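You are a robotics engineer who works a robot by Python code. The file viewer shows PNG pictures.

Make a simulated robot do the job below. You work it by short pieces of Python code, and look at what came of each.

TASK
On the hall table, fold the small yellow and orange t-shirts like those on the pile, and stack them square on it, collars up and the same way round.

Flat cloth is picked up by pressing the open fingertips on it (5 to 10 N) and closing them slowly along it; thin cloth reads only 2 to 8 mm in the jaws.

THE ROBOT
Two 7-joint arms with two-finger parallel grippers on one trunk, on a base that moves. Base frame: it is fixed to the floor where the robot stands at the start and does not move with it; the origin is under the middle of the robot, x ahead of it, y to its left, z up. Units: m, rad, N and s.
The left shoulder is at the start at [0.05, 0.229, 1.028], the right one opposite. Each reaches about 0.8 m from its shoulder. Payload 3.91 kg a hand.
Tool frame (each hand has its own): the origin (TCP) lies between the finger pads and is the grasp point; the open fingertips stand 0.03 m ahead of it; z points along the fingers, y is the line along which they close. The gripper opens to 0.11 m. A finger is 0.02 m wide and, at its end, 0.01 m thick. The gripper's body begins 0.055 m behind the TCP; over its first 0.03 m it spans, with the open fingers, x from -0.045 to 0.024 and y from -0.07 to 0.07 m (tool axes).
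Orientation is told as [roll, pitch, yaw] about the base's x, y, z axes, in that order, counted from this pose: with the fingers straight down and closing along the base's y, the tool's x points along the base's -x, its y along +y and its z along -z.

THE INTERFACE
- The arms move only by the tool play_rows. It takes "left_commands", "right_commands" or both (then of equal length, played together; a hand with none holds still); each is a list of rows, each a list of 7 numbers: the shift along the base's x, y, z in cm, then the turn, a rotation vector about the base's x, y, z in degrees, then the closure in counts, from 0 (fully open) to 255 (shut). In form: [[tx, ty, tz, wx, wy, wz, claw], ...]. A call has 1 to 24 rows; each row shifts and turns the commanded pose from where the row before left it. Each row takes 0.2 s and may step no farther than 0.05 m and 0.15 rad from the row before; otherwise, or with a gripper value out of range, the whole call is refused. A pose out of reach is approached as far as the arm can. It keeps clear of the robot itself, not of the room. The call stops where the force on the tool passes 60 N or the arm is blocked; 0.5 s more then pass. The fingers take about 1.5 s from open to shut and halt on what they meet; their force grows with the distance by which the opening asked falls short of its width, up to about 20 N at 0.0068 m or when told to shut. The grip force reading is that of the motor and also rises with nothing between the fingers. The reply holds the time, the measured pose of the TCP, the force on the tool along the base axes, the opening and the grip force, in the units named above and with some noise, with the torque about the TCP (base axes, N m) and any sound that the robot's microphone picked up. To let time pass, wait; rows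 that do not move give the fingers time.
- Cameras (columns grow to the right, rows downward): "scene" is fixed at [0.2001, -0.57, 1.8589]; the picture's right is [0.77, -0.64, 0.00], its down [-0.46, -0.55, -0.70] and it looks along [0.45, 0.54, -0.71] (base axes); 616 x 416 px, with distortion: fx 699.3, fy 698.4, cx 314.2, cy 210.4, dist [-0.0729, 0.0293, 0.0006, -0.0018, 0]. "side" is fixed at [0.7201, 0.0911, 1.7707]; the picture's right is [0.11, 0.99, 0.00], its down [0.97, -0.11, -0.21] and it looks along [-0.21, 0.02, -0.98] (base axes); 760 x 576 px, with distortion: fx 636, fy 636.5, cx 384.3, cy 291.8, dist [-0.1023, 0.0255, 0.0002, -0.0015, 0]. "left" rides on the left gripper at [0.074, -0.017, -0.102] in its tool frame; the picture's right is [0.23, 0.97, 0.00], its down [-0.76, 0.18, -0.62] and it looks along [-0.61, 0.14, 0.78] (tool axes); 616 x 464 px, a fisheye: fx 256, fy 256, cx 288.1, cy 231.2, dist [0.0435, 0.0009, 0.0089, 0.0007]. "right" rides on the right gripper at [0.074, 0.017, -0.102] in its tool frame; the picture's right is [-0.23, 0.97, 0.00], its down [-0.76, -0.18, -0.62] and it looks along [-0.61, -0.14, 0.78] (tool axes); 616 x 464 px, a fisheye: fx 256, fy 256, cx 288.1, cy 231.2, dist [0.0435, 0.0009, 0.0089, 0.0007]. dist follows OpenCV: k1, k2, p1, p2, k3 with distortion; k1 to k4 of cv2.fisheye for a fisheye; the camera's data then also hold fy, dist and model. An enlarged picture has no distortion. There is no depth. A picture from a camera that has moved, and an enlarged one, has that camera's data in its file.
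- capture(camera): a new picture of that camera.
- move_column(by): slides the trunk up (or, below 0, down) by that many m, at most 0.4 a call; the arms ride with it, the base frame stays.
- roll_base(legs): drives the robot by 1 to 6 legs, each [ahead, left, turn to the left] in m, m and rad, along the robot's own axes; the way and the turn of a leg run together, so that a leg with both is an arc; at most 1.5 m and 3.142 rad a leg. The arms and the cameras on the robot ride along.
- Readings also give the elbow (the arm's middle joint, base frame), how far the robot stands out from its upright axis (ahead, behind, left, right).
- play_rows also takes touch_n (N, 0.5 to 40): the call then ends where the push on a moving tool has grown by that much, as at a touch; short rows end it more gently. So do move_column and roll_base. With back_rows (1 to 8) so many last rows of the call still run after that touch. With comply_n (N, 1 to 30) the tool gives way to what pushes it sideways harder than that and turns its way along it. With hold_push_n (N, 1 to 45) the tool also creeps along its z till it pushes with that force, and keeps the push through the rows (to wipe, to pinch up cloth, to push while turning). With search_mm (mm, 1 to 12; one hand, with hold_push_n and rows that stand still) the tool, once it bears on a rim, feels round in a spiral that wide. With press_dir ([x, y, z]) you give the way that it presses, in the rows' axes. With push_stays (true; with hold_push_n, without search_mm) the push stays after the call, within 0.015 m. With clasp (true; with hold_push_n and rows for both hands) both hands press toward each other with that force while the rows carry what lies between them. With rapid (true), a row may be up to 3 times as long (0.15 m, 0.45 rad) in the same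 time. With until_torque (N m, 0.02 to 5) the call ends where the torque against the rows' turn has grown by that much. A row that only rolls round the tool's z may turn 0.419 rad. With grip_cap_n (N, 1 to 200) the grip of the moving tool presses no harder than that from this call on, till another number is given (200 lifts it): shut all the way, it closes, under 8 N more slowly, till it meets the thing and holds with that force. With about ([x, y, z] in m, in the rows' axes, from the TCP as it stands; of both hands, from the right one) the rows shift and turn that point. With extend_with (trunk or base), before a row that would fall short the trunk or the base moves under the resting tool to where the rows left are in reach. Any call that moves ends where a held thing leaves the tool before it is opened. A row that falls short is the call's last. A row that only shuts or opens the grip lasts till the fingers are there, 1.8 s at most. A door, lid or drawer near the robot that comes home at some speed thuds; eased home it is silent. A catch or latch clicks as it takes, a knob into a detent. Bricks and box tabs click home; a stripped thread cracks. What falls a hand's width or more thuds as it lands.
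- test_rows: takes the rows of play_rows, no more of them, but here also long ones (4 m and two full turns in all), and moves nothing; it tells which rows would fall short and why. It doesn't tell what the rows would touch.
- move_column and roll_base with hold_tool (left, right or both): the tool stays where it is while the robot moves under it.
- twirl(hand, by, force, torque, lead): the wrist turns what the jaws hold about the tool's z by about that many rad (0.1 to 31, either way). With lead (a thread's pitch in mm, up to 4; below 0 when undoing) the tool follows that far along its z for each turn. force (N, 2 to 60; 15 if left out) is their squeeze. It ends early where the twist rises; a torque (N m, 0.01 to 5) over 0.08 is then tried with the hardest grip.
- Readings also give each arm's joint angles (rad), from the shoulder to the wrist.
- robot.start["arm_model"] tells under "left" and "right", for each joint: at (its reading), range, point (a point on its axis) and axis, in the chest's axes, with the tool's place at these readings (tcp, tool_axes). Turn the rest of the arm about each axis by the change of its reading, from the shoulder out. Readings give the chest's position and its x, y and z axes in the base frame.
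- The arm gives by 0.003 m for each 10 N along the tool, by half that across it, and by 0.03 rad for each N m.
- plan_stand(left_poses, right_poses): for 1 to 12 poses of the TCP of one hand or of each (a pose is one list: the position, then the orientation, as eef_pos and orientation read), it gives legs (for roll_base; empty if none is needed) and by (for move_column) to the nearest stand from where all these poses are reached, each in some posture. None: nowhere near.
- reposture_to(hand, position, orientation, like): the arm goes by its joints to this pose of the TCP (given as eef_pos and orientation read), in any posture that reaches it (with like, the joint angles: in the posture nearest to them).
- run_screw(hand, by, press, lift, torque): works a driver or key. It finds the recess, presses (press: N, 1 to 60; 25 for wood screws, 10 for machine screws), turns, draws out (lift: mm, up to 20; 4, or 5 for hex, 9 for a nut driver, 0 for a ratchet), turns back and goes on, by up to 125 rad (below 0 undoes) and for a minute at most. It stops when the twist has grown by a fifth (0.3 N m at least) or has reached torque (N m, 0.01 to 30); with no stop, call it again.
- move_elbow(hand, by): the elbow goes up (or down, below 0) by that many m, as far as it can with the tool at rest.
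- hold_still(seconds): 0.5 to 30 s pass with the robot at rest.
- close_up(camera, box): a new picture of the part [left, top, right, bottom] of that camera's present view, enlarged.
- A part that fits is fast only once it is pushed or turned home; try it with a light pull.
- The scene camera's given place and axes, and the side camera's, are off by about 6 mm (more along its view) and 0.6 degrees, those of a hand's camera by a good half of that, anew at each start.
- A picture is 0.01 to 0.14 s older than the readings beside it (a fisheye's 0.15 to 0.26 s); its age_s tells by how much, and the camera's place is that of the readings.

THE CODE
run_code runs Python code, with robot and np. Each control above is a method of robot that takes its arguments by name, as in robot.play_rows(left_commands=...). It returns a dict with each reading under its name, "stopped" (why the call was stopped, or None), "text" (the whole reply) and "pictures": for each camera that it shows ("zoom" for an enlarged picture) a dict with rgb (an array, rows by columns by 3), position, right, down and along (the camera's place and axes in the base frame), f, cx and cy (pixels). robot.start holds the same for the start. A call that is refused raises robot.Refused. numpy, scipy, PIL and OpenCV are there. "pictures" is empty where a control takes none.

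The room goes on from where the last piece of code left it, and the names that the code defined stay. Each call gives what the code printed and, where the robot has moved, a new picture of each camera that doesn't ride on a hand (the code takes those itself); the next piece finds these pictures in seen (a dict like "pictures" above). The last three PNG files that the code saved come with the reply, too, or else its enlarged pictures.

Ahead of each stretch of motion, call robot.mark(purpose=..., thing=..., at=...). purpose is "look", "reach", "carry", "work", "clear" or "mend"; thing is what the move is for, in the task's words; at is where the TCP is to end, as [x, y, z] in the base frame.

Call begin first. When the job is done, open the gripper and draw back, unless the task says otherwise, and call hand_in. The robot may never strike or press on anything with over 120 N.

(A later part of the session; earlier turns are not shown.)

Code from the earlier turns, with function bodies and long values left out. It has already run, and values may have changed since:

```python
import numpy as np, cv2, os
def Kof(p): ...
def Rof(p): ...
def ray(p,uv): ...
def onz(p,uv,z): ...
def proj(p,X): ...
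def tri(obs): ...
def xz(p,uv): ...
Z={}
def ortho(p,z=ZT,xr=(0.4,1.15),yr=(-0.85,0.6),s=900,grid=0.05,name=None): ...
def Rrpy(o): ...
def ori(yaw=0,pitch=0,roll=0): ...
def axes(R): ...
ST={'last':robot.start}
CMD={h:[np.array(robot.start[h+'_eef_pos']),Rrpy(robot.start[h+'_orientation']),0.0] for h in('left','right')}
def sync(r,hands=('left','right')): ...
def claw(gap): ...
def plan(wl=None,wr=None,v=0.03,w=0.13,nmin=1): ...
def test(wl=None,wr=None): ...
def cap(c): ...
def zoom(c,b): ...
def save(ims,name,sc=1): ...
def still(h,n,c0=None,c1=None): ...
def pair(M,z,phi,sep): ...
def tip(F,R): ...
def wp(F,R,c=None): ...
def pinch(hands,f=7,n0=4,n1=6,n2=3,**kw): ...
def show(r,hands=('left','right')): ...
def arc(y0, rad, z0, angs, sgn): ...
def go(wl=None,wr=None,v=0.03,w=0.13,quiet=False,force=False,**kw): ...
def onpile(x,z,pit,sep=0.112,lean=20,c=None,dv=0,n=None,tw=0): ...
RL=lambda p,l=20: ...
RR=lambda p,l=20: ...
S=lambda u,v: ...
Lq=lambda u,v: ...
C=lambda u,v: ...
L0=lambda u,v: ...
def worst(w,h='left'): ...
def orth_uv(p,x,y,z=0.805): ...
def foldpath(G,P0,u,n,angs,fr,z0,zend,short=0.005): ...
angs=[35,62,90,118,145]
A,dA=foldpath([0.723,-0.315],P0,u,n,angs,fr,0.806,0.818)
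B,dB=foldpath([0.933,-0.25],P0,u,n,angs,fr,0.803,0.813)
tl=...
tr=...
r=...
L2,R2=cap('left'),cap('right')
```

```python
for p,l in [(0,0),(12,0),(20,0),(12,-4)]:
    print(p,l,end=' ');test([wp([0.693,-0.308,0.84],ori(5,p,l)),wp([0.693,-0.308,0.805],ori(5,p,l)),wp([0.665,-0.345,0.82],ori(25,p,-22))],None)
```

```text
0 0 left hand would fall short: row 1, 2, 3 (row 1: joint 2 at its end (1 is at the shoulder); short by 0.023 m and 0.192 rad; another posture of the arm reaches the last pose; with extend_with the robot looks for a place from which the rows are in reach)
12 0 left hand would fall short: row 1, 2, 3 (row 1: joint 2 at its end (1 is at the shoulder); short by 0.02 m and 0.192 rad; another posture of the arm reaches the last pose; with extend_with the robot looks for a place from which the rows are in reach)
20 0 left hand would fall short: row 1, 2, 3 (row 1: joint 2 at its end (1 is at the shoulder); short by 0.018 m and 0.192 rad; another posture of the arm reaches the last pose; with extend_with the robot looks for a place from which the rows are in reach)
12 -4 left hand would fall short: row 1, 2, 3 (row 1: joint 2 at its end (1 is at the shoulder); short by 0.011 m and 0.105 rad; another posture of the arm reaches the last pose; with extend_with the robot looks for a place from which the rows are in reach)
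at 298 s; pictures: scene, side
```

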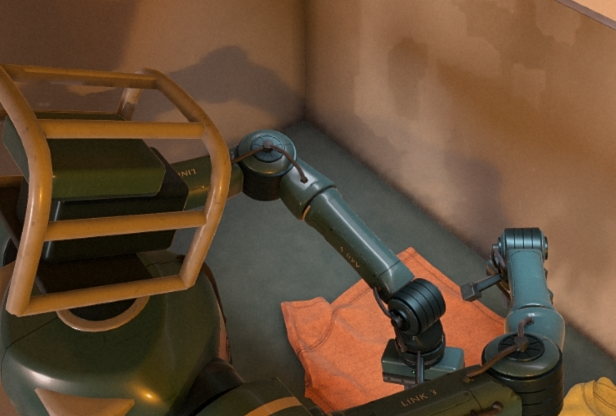

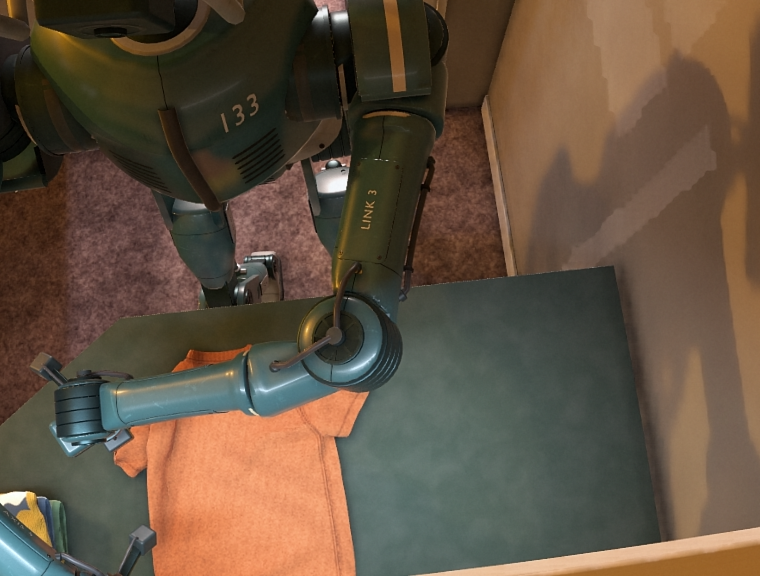

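```python
robot.mark(purpose='reach',thing='orange t-shirt',at=[0.693,-0.308,0.835])
r=robot.roll_base(legs=[[0.01,-0.055,0]],hold_tool='both');sync(r);show(r)
pl=[wp([0.690,-0.308,0.84],ori(8,0,0),claw(.022)),wp([0.693,-0.308,0.811],ori(5,0,0))]
pr=[wp([0.942,-0.250,0.835],ori(0,15,2),claw(.025)),wp([0.944,-0.250,0.807],ori(0,15,2))]
r=go(pl,pr,v=0.018,quiet=True)
r=pinch(['left','right'],f=6,n0=4,n1=6,n2=3)
save([zoom('left',[200,90,380,270]),zoom('right',[200,90,380,270])],'a.png',0.7)
robot.mark(purpose='work',thing='orange t-shirt',at=[0.664,-0.33,0.85])
r=go([(None,None,255,2),wp([0.685,-0.32,0.818],ori(10,0,-6),255),wp([0.664,-0.338,0.82],ori(25,0,-14),255)],
     [(None,None,255,2),wp([0.944,-0.246,0.811],ori(0,15,0),255),wp([0.944,-0.243,0.812],ori(0,15,0),255)],v=0.01);sync(r)
L2,R2=cap('left'),cap('right');save([L2,R2],'b.png',0.8)
save([ortho(L2,z=0.808,xr=(0.53,0.82),yr=(-0.38,-0.05),s=1700),ortho(zoom('side',[100,320,400,576]),z=0.805,xr=(0.53,0.95),yr=(-0.38,0.1),s=1400)],'c.png')
```

```text
t 299.5 stopped None base [0.3032, -0.1288, 0.013] chest z 1.1702
  left tips [0.6654, -0.2845, 0.8859] [-14.0, 8.0, 29.0] F [-0.3, 0.2, 0.3] gap 0.0303 g 0.0 elb [0.66, 0.06, 1.18] q [1.6, -0.1, -1.8, 1.6, -1.5, 1.0, -1.0]
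  right tips [0.9253, -0.245, 0.869] [3.0, -15.0, -10.0] F [0.0, -0.4, 0.2] gap 0.0303 g 0.0 elb [0.65, -0.43, 1.18] q [1.6, 0.3, -2.0, 1.1, -1.5, 1.0, -2.1]
t 309.0 stopped None base [0.3031, -0.1286, 0.013] chest z 1.1705
  left tips [0.6923, -0.3067, 0.8069] [0.0, 0.0, 5.0] F [-1.5, 2.6, 5.6] gap 0.0031 g 20.3 elb [0.63, -0.03, 1.13] q [1.4, -0.4, -2.0, 1.0, -1.5, 1.2, -1.7]
  right tips [0.9459, -0.2487, 0.803] [2.0, -15.0, -1.0] F [0.4, 0.0, 6.2] gap 0.0024 g 6.5 elb [0.66, -0.41, 1.13] q [1.5, 0.2, -2.0, 0.9, -1.5, 0.9, -2.4]
t 310.8 stopped None base [0.3032, -0.1286, 0.013] chest z 1.1705
  left tips [0.6642, -0.3389, 0.8193] [-13.0, 6.0, 24.0] F [0.1, 0.7, 0.1] gap 0.0031 g 20.3 elb [0.64, -0.0, 1.13] q [1.5, -0.3, -1.9, 1.3, -1.6, 1.0, -1.2]
  right tips [0.9435, -0.243, 0.8097] [0.0, -15.0, -0.0] F [-0.1, -0.7, 0.3] gap 0.0019 g 5.6 elb [0.66, -0.4, 1.14] q [1.5, 0.2, -2.0, 0.9, -1.5, 1.0, -2.4]
at 311 s; pictures: scene, side, a.png, b.png, c.png
```

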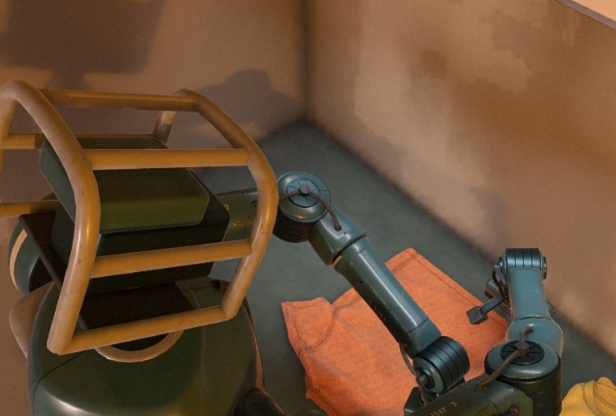

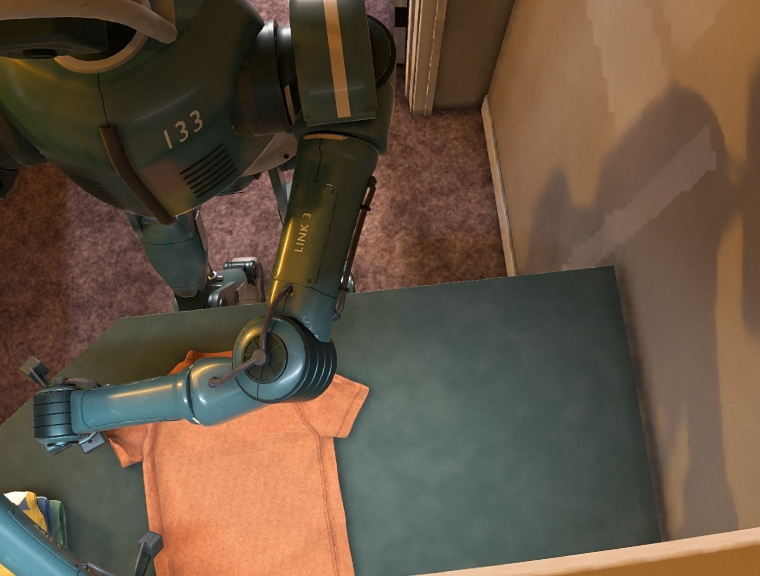

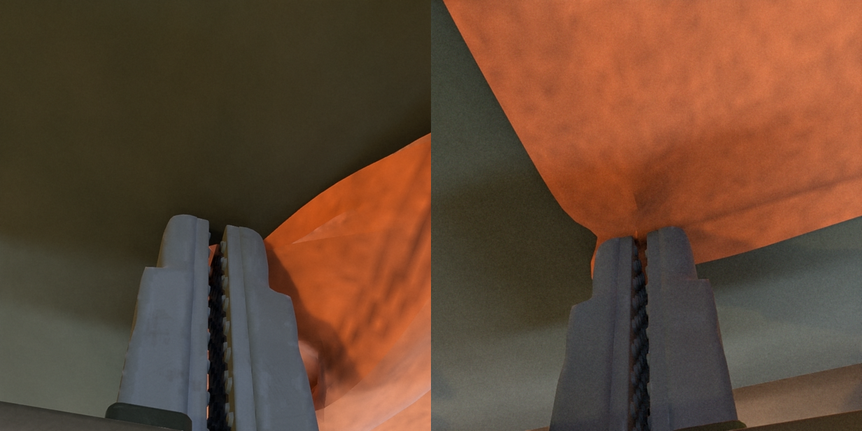

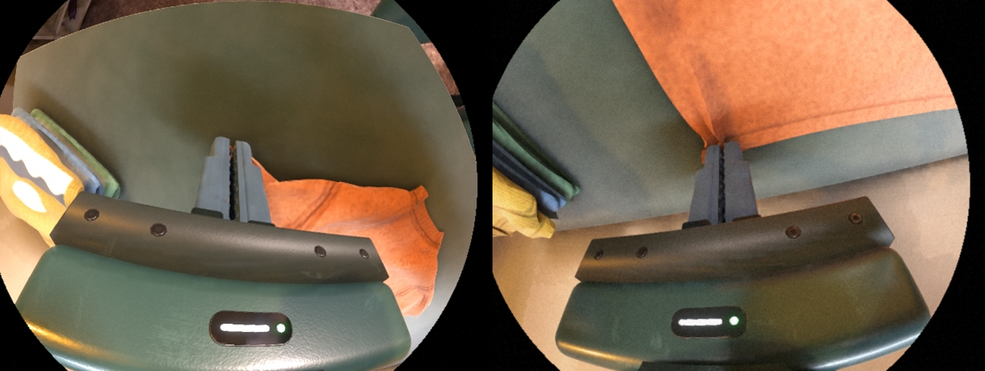

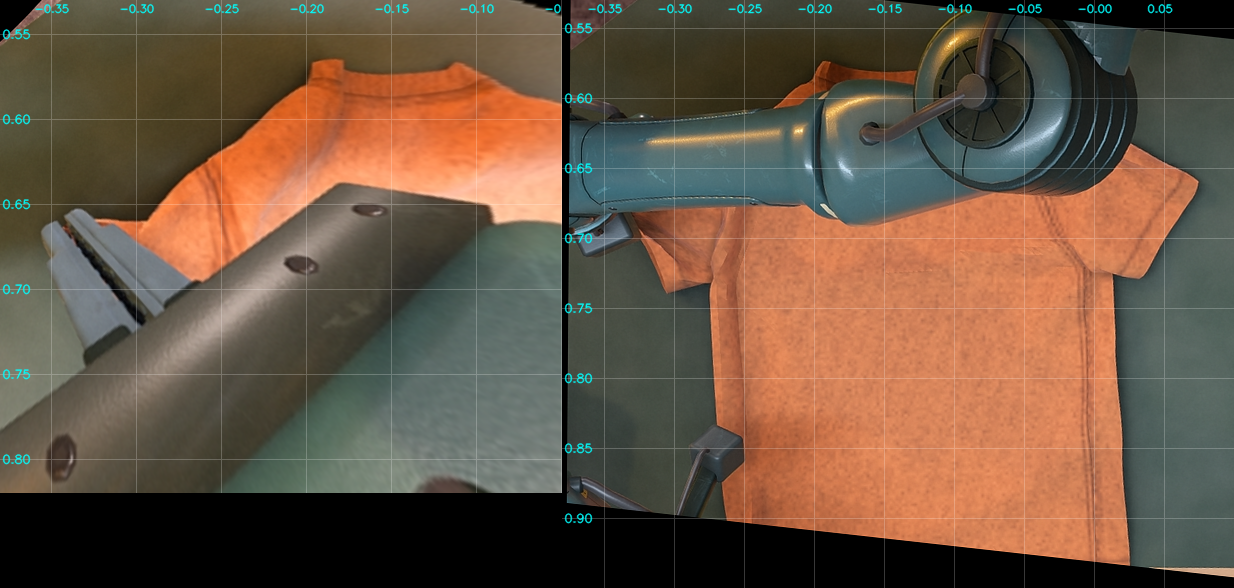

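```python
r=go([wp([0.677,-0.358,0.814],ori(28,0,-20),255)],[wp([0.946,-0.247,0.811],ori(0,15,0),255)],v=0.008);sync(r)
L2,R2=cap('left'),cap('right')
save([ortho(L2,z=0.808,xr=(0.53,0.82),yr=(-0.38,-0.05),s=1700),ortho(zoom('side',[100,320,400,576]),z=0.805,xr=(0.53,0.95),yr=(-0.38,0.1),s=1400)],'a.png')
save([zoom('left',[280,160,540,340]),zoom('scene',[280,320,440,416])],'b.png')
```

```text
t 312.2 stopped None base [0.3032, -0.1286, 0.013] chest z 1.1705
  left tips [0.6774, -0.3572, 0.8139] [-18.0, 9.0, 27.0] F [-0.2, 1.4, 0.7] gap 0.0031 g 19.5 elb [0.64, -0.0, 1.12] q [1.4, -0.3, -1.9, 1.2, -1.6, 0.9, -1.2]
  right tips [0.9465, -0.2474, 0.811] [0.0, -15.0, 0.0] F [-0.1, -0.1, 0.0] gap 0.0019 g 6.1 elb [0.66, -0.4, 1.14] q [1.5, 0.2, -2.0, 0.9, -1.5, 1.0, -2.4]
at 312 s; pictures: scene, side, a.png, b.png
```

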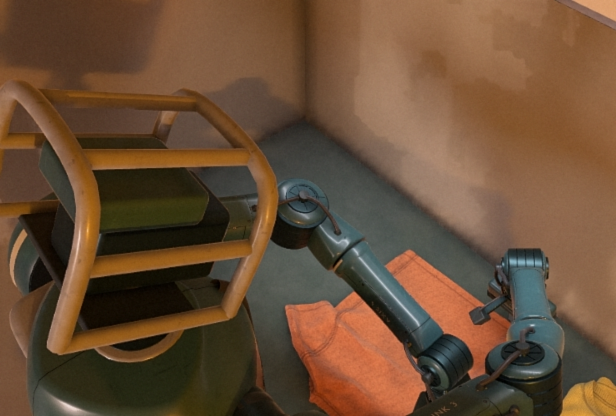

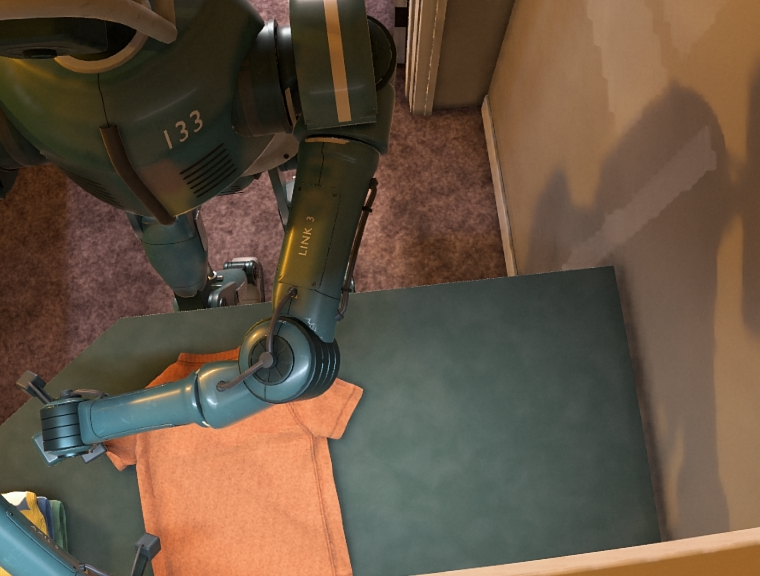

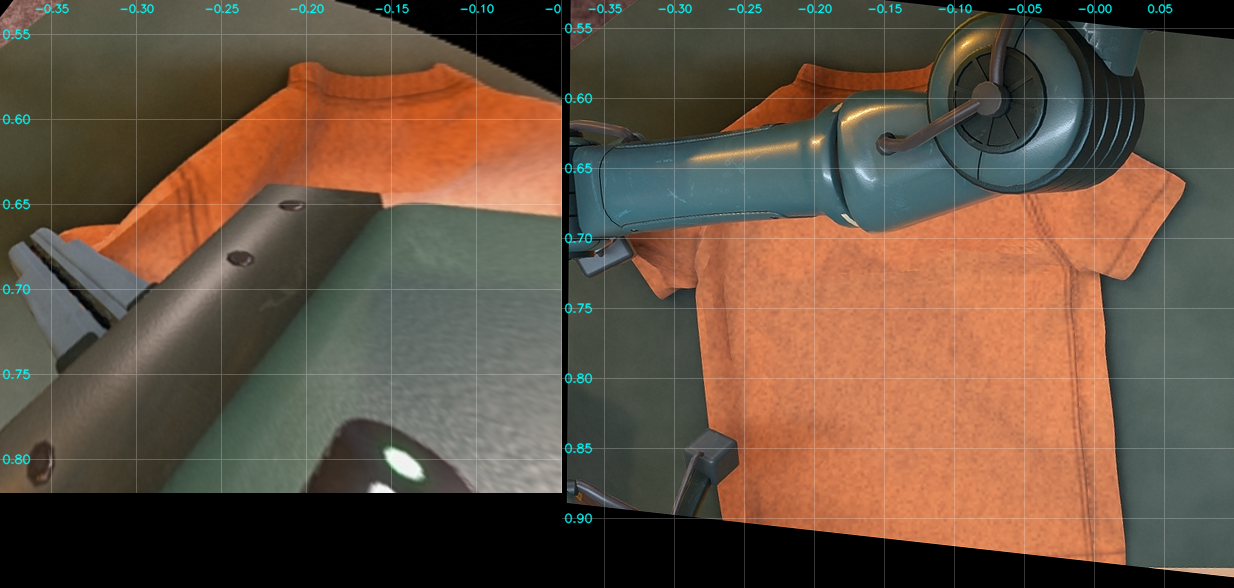

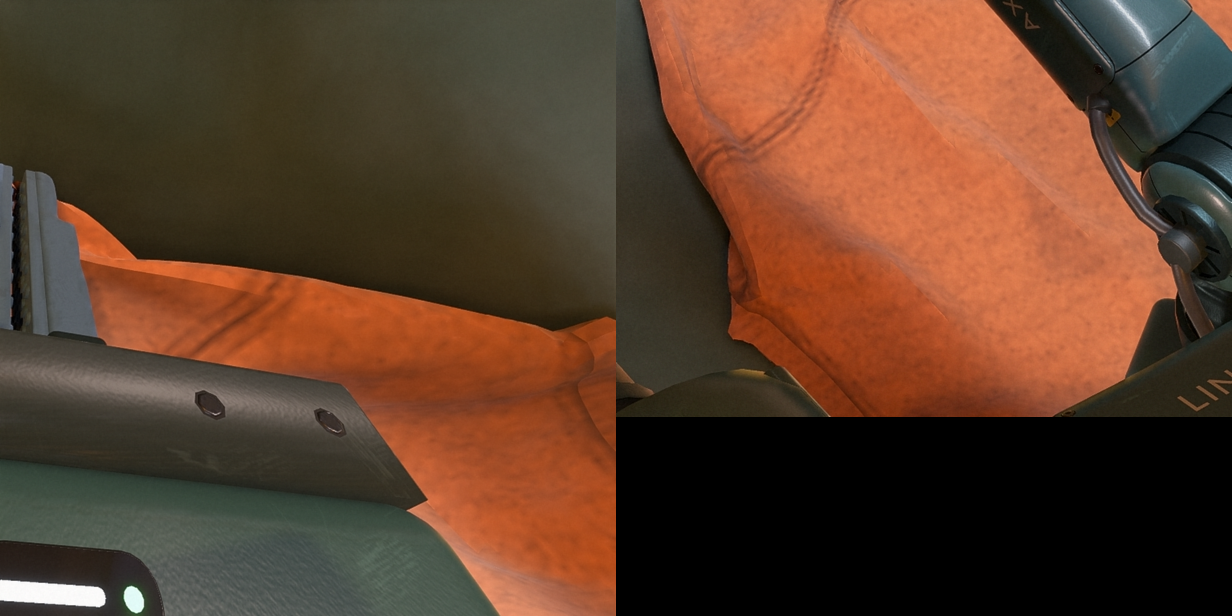

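```python
u=np.array([0.9946,0.104]);n=np.array([0.104,-0.9946]);P0=np.array([0.577,-0.248])
angs=[30,58,86,114,142];fr=[0.95,0.92,0.92,0.88,0.86]
A,dA=foldpath([0.677,-0.357],P0,u,n,angs,fr,0.806,0.817,0.008);B,dB=foldpath([0.9465,-0.2474],P0,u,n,angs,[1,1,1,0.97,0.95],0.804,0.813,0.004);print(dA,dB,A[-1],B[-1])
tl=[wp(p,ori(28-44*a/180,0,-20+10*np.sin(np.radians(a))-10*a/180),255) for p,a in zip(A,angs+[180])]
tr=[wp(p,ori(8*a/180,15+3*a/180,-16*a/180),255) for p,a in zip(B,angs+[180])]
robot.mark(purpose='work',thing='orange t-shirt',at=[0.653,-0.112,0.843])
r=go(tl,tr,v=0.015);sync(r)
L2,R2=cap('left'),cap('right');save([L2,R2],'a.png')
save([ortho(zoom('side',[130,320,400,576]),z=0.807,xr=(0.53,0.95),yr=(-0.3,0.1),s=1500),zoom('left',[130,30,400,300])],'b.png')
```

```text
0.1188114 0.037831240000000016 [np.float64(0.6531237448), np.float64(-0.12862208556), 0.817] [np.float64(0.9390637887000001), np.float64(-0.17612447029599998), 0.813]
t 318.3 stopped None base [0.3032, -0.1286, 0.013] chest z 1.1723
  left tips [0.653, -0.1288, 0.8164] [-29.0, -8.0, -14.0] F [-0.1, 0.5, 0.3] gap 0.0029 g 19.9 elb [0.61, 0.25, 1.13] q [1.4, 0.6, -2.0, 2.0, -1.8, 0.6, -1.9]
  right tips [0.9384, -0.1768, 0.8133] [-19.0, -15.0, 13.0] F [0.1, -0.2, 0.3] gap 0.0019 g 5.8 elb [0.65, -0.29, 1.12] q [1.4, -0.2, -2.1, 0.6, -1.6, 1.2, -2.4]
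at 319 s; pictures: scene, side, a.png, b.png
```

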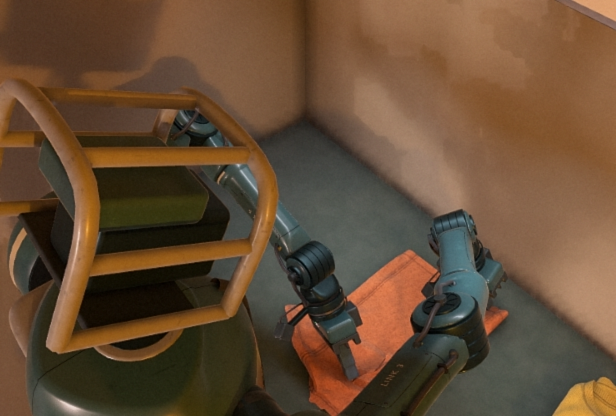

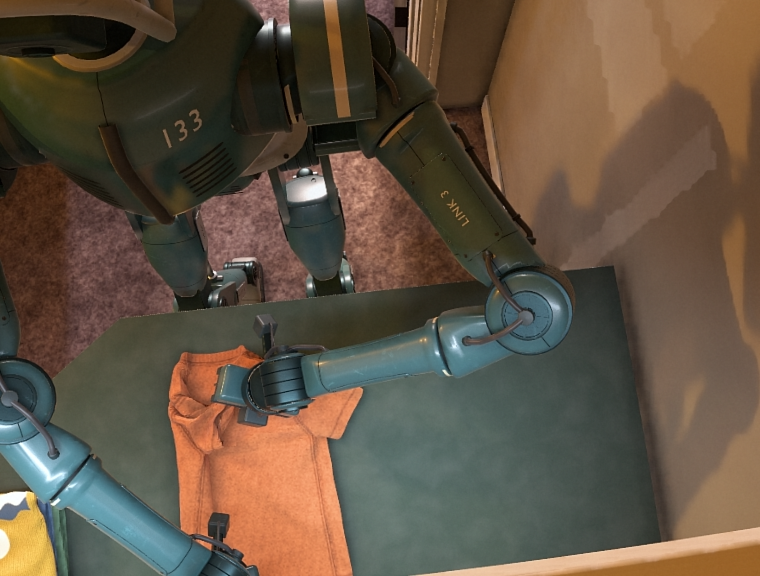

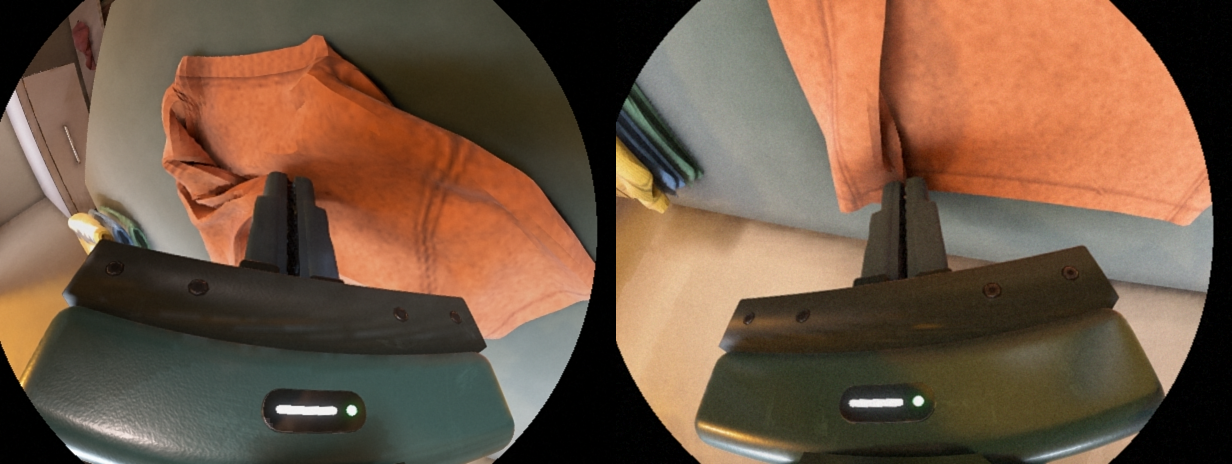

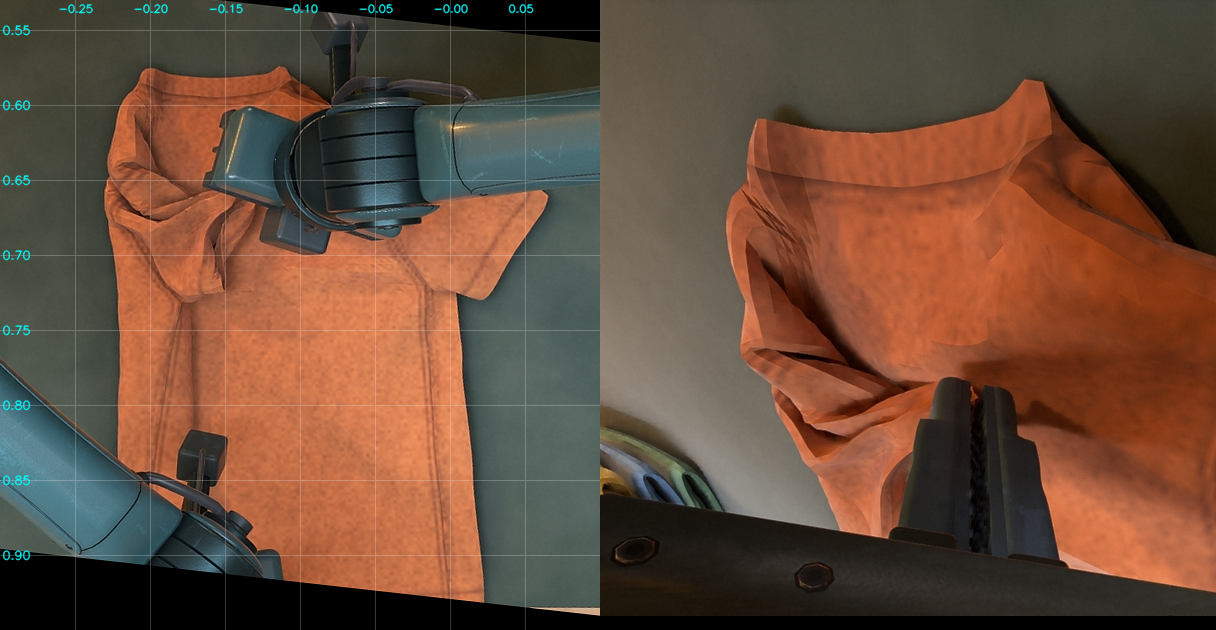

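```python
rl=[(*wp([0.654,-0.126,0.821],ori(-16,0,-30),claw(.02)),4),wp([0.655,-0.10,0.86],ori(-12,0,-24),claw(.028))]
rr=[(*wp([0.9384,-0.174,0.816],ori(8,18,-16),claw(.02)),4),wp([0.925,-0.17,0.86],ori(5,18,-10),claw(.028))]
tl=[wp([0.72,0.03,0.885],ori(0,6,-5)),wp([0.89,0.02,0.875],ori(0,12)),wp([0.915,0.003,0.86],ori(0,15),claw(.026))]
tr=[wp([0.80,-0.25,0.885],ori(0,8)),wp([0.65,-0.18,0.885],ori(-10,0)),wp([0.655,0.035,0.865],ori(-25,0,4),claw(.028))]
test(rl+tl,rr+tr)
robot.mark(purpose='clear',thing='orange t-shirt',at=[0.655,-0.088,0.887])
r=go(rl,rr,v=0.02,quiet=True)
robot.mark(purpose='reach',thing='orange t-shirt',at=[0.655,0.04,0.832])
r=go(tl,tr,v=0.04);sync(r)
L2,R2=cap('left'),cap('right');save([L2,R2],'a.png')
save([ortho(R2,z=0.805,xr=(0.54,0.80),yr=(-0.2,0.1),s=2000),ortho(L2,z=0.808,xr=(0.72,0.99),yr=(-0.25,0.06),s=2000)],'b.png')
```

```text
every row is in reach
t 326.2 stopped None base [0.3031, -0.1286, 0.013] chest z 1.1701
  left tips [0.9151, 0.0027, 0.8595] [-0.0, -14.0, -0.0] F [-0.1, -0.2, 0.1] gap 0.0253 g 0.1 elb [0.64, 0.19, 1.17] q [1.6, 0.3, -2.0, 1.2, -1.6, 1.0, -2.3]
  right tips [0.6543, 0.0357, 0.8657] [4.0, 2.0, -25.0] F [0.4, -0.1, -0.1] gap 0.0287 g 0.1 elb [0.65, -0.27, 1.18] q [1.6, -0.2, -1.9, 1.4, -1.5, 1.2, -1.1]
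at 326 s; pictures: scene, side, a.png, b.png
```

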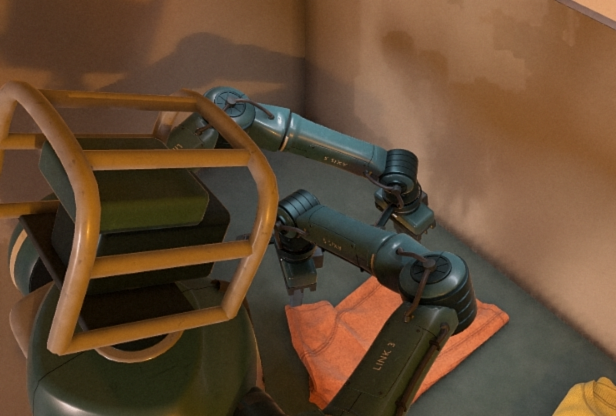

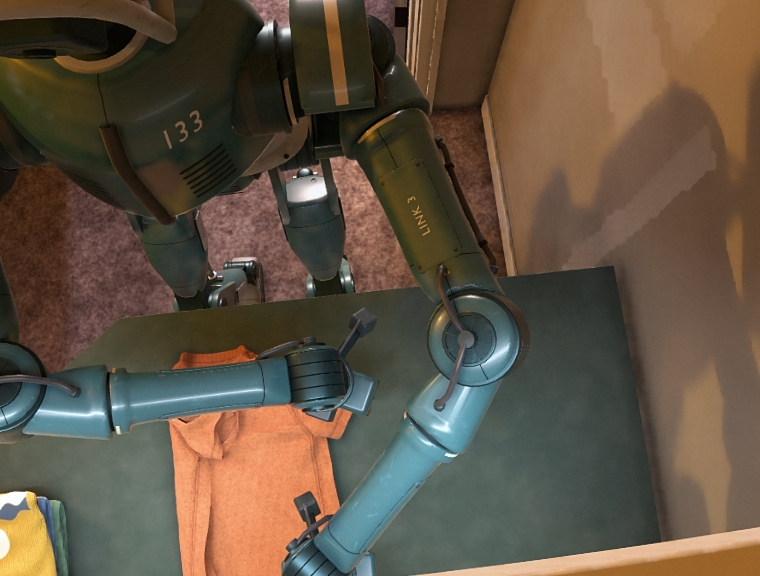

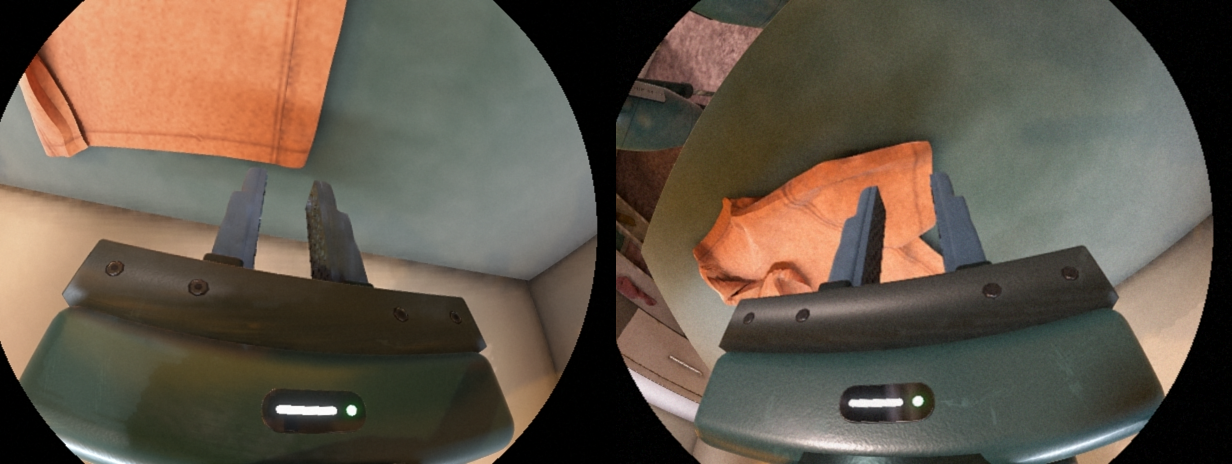

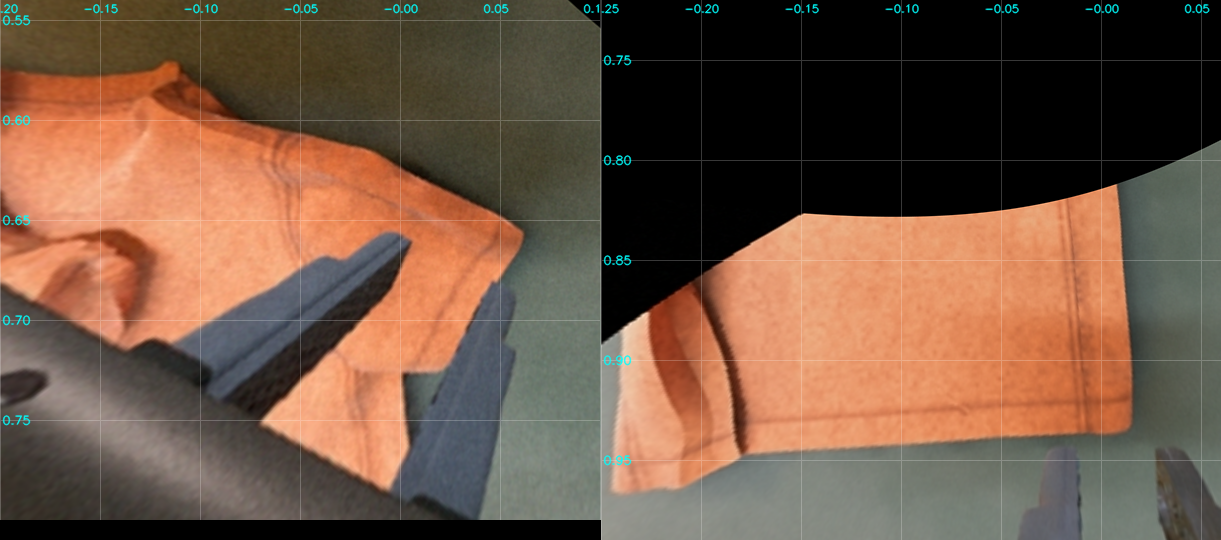

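```python
pl=[wp([0.922,0.0,0.835],ori(0,15,-2),claw(.025)),wp([0.923,0.0,0.811],ori(0,15,-2))]
pr=[wp([0.656,0.042,0.835],ori(-28,0,0),claw(.026)),wp([0.656,0.043,0.807],ori(-28,0,0))]
r=go(pl,pr,v=0.018,quiet=True)
r=pinch(['left','right'],f=6,n0=4,n1=6,n2=3)
save([zoom('left',[200,90,380,270]),zoom('right',[200,90,380,270])],'a.png',0.6)
robot.mark(purpose='work',thing='orange t-shirt',at=[0.66,0.04,0.845])
r=go([(None,None,255,2),wp([0.926,-0.008,0.817],ori(0,15,0),255)],[(None,None,255,2),wp([0.659,0.042,0.816],ori(-28,0,8),255)],v=0.008);sync(r)
L2,R2=cap('left'),cap('right');save([L2,R2],'b.png',0.8)
save([ortho(R2,z=0.805,xr=(0.54,0.80),yr=(-0.25,0.1),s=1700),ortho(zoom('side',[130,320,400,576]),z=0.807,xr=(0.53,0.95),yr=(-0.3,0.1),s=1400)],'c.png')
```

```text
t 335.2 stopped None base [0.3031, -0.1286, 0.013] chest z 1.1702
  left tips [0.9254, -0.0001, 0.8088] [-2.0, -16.0, 1.0] F [-0.2, 0.2, 6.1] gap 0.0024 g 7.0 elb [0.65, 0.17, 1.14] q [1.5, 0.3, -2.0, 1.0, -1.6, 0.9, -2.3]
  right tips [0.656, 0.044, 0.8012] [0.0, 0.0, -28.0] F [-0.1, -0.4, 6.2] gap 0.0009 g 1.8 elb [0.63, -0.23, 1.14] q [1.5, -0.4, -2.0, 1.2, -1.5, 1.2, -1.1]
t 336.7 stopped None base [0.3031, -0.1286, 0.013] chest z 1.1704
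  left tips [0.9254, -0.0082, 0.8141] [0.0, -15.0, 0.0] F [-0.3, 0.1, 0.2] gap 0.0022 g 6.8 elb [0.65, 0.16, 1.14] q [1.5, 0.3, -2.0, 1.0, -1.6, 1.0, -2.3]
  right tips [0.6594, 0.0408, 0.8157] [7.0, 4.0, -28.0] F [0.2, -0.2, 0.2] gap 0.0002 g 0.1 elb [0.65, -0.27, 1.15] q [1.5, -0.2, -2.0, 1.4, -1.5, 1.0, -1.0]
at 337 s; pictures: scene, side, a.png, b.png, c.png
```

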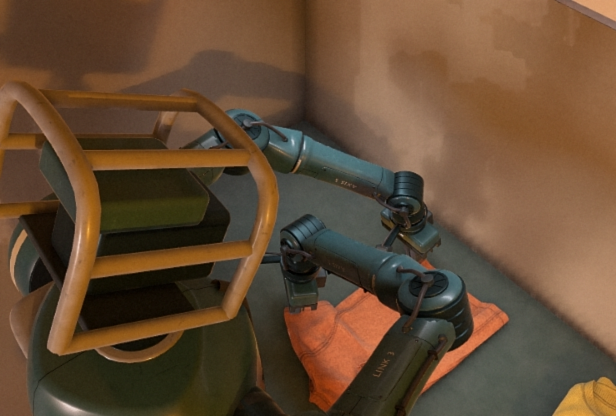

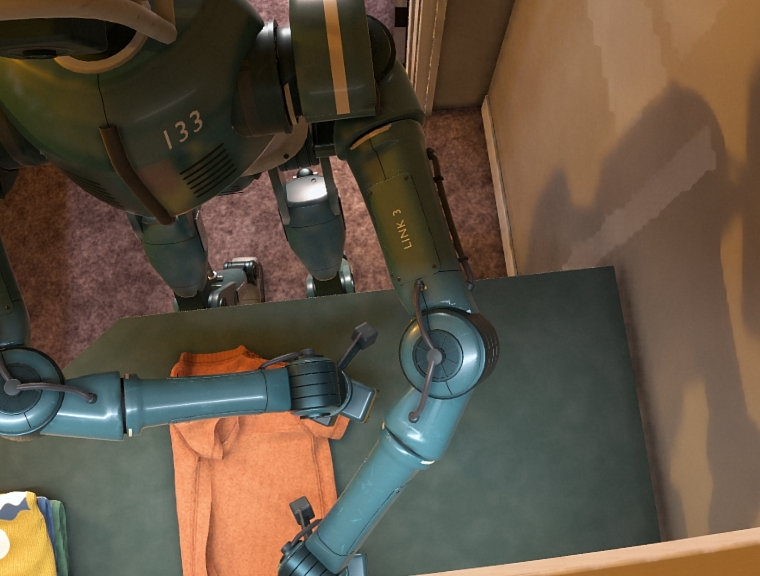

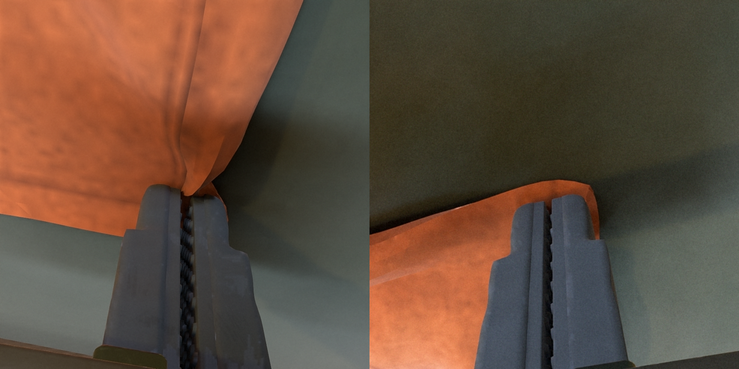

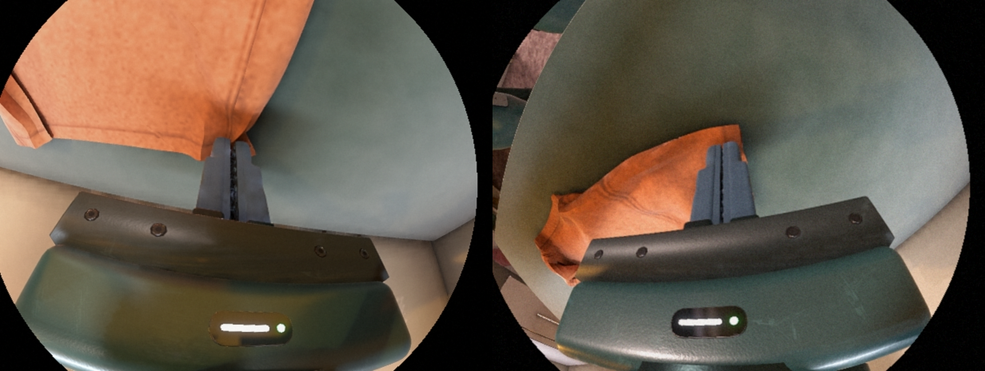

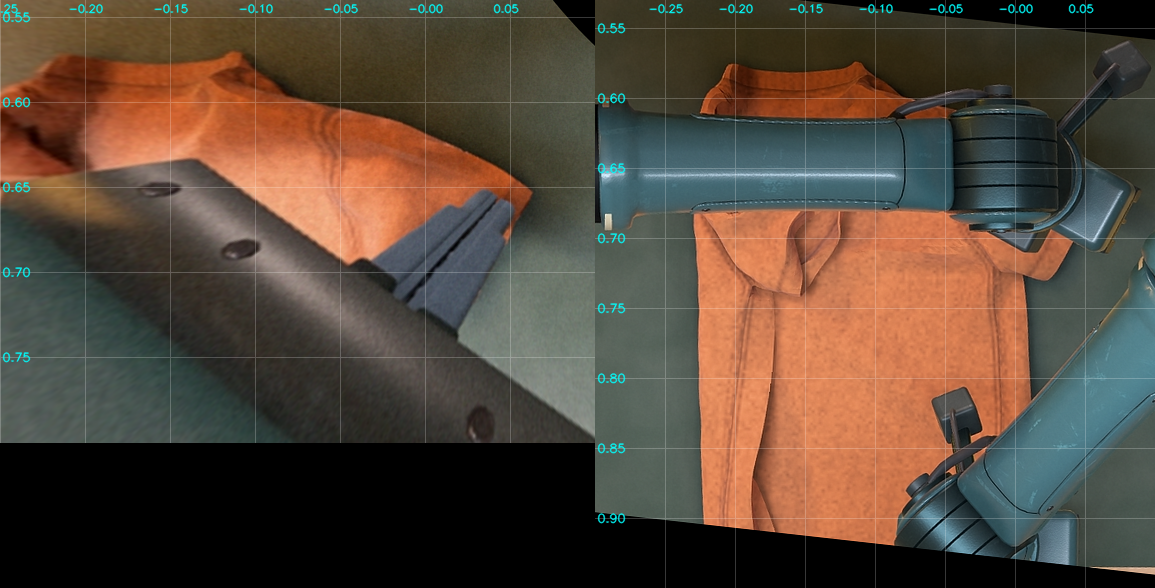

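```python
import inspect
print(CMD)
print(ST['last']['text'])
ps=cap('side'); pr=cap('right'); pl=cap('left')
save([ps['rgb']],'s.png',1.5); save([pr['rgb']],'r.png',1.5); save([pl['rgb']],'l.png',1.5)
```

```text
{'left': [array([ 0.9177, -0.0083,  0.8431]), Rotation.from_matrix(array([[ 0.96638805, -0.00277123, -0.25707288],
                            [ 0.00193278,  0.99999196, -0.00351415],
                            [ 0.25708055,  0.00289917,  0.96638563]])), 255], 'right': [array([0.6595, 0.0367, 0.8454]), Rotation.from_matrix(array([[ 0.87923132,  0.47637237,  0.00465279],
                            [-0.47123273,  0.87109612, -0.13831579],
                            [-0.06994285,  0.11941903,  0.99037725]])), 255]}
t: 336.7
left_eef_pos: [0.9177, -0.0083, 0.8431]
left_orientation: [0.003, -0.26, 0.002]
left_ft_force: [-0.3, 0.1, 0.2]
left_torque: [-0.01, -0.04, -0.01]
left_finger_gap: 0.0022
left_gripper_force: 6.8
left_joint angles: [1.506, 0.257, -1.993, 1.026, -1.602, 0.983, -2.3]
left_elbow: [0.6501, 0.1619, 1.142]
right_eef_pos: [0.6595, 0.0367, 0.8454]
right_orientation: [0.12, 0.07, -0.492]
right_ft_force: [0.2, -0.2, 0.2]
right_torque: [0.02, 0.02, 0.0]
right_finger_gap: 0.0002
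right_gripper_force: 0.1
right_joint angles: [1.52, -0.232, -1.97, 1.354, -1.536, 1.042, -1.047]
right_elbow: [0.648, -0.268, 1.147]
left joints allow a turn about the tool's z of: [0.698, -5.236]
right joints allow a turn about the tool's z of: [4.014, -1.92]
trunk travel left (down, up): [-0.39, 0.113]
robot x, y, heading: [0.3031, -0.1286, 0.013]
stands out: [0.64, 0.3, 0.36, 0.3]
chest position: [0.2997, -0.131, 1.1704]
chest axes: [[1.0, 0.0087, 0.0], [-0.0087, 1.0, -0.0001], [0.0, 0.0001, 1.0]]
at 337 s; pictures: s.png, r.png, l.png
```

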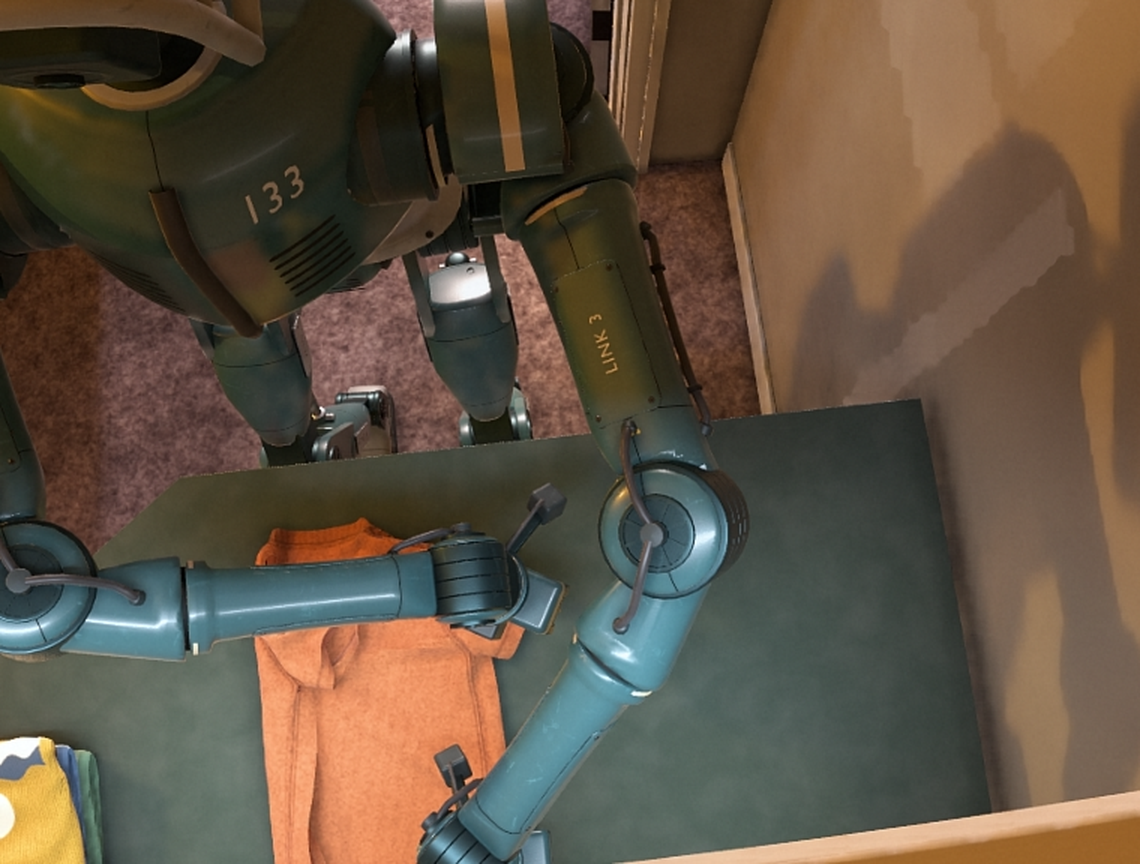

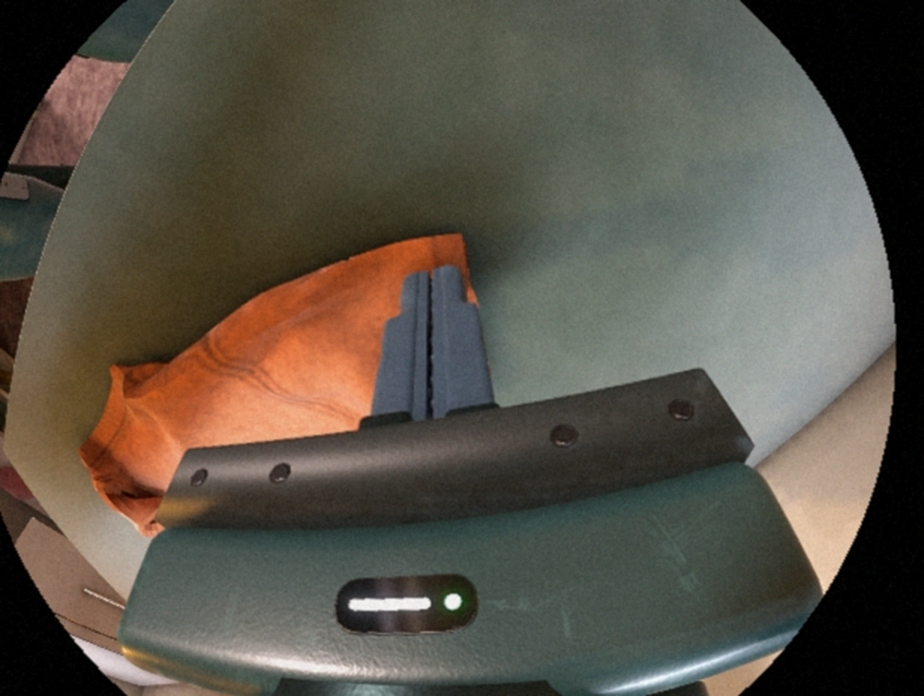

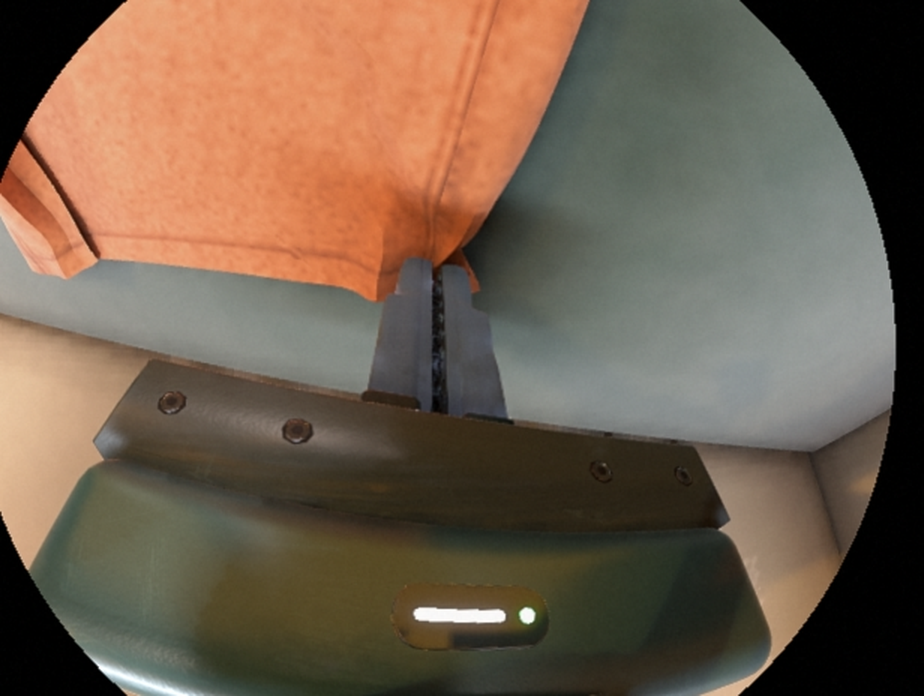

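```python
a=ortho(pr,0.803,(0.53,0.80),(-0.16,0.14),2600,0.02,'o1.png')
b=ortho(ps,0.803,(0.53,1.0),(-0.30,0.14),1800,0.02,'o2.png')
```

```text
at 337 s; pictures: o1.png, o2.png
```

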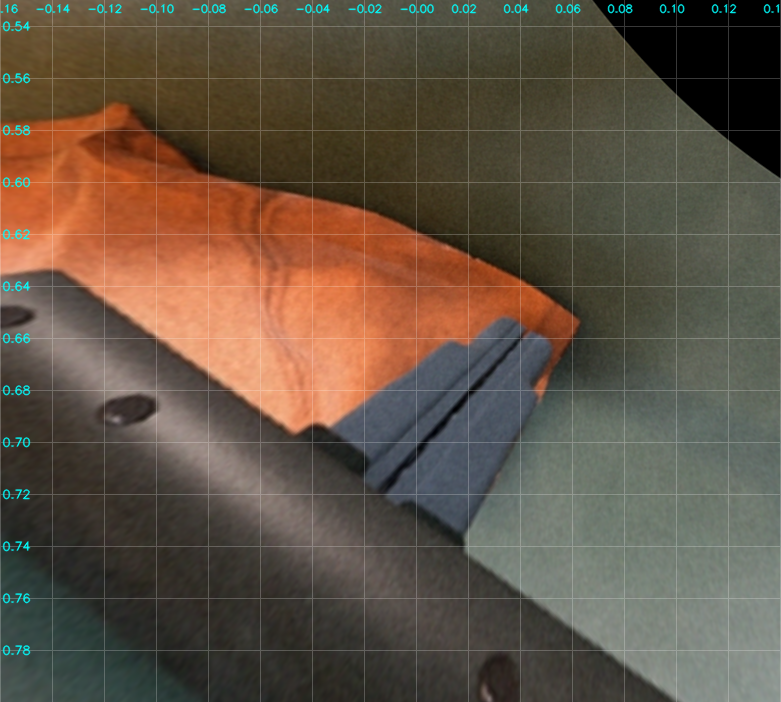

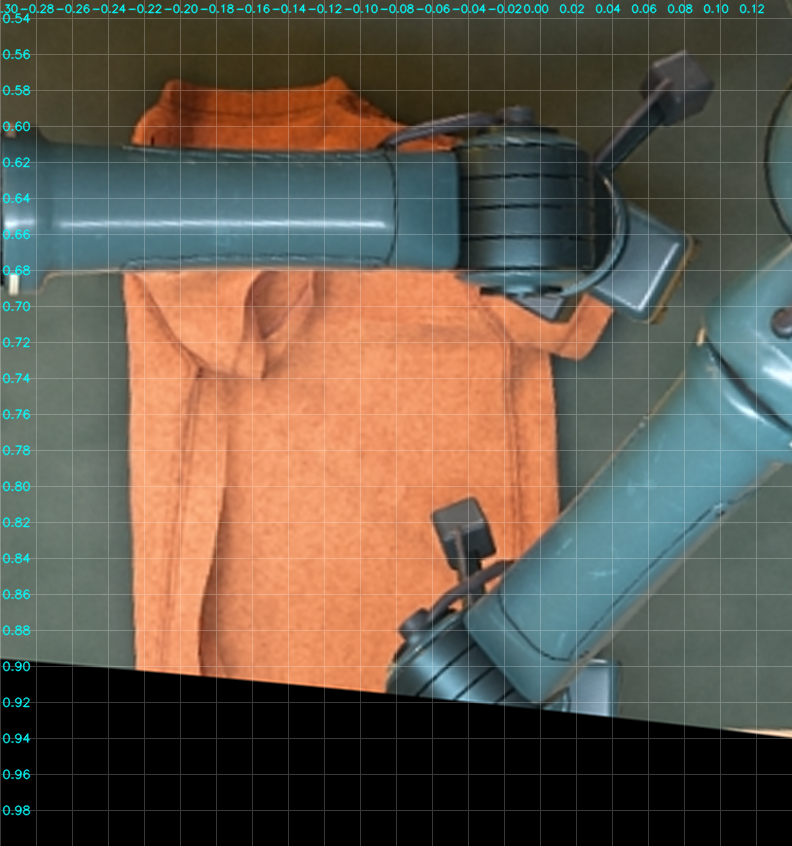

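```python
robot.mark(purpose='mend',thing="orange t-shirt's left sleeve",at=[0.650,0.035,0.835])
R=ori(-28,0,0)
go(None,[(*wp([0.652,0.036,0.822],R,claw(0.036)),3),(*wp([0.650,0.035,0.809],R,claw(0.036)),2)])
r=pinch(['right'],7,4,8,3)
r=go(None,[(None,None,255,2)])
pr=cap('right'); save([pr['rgb']],'r.png',1.5)
```

```text
t 338.1 stopped None base [0.3032, -0.1286, 0.013] chest z 1.1704
  right tips [0.6496, 0.0356, 0.8094] [-0.0, -0.0, -28.0] F [0.1, -0.3, 0.1] gap 0.036 g 0.1 elb [0.64, -0.24, 1.15] q [1.5, -0.3, -2.0, 1.3, -1.5, 1.2, -1.1]
t 346.2 stopped None base [0.3031, -0.1286, 0.013] chest z 1.1704
  right tips [0.65, 0.036, 0.8012] [0.0, -0.0, -28.0] F [-0.2, -0.1, 7.5] gap 0.0053 g 3.4 elb [0.64, -0.24, 1.14] q [1.5, -0.3, -2.0, 1.3, -1.5, 1.2, -1.1]
t 346.7 stopped None base [0.3031, -0.1286, 0.013] chest z 1.1704
  right tips [0.65, 0.036, 0.8012] [0.0, -0.0, -28.0] F [-0.2, 0.0, 7.5] gap 0.0053 g 3.8 elb [0.64, -0.24, 1.14] q [1.5, -0.3, -2.0, 1.3, -1.5, 1.2, -1.1]
at 347 s; pictures: scene, side, r.png
```

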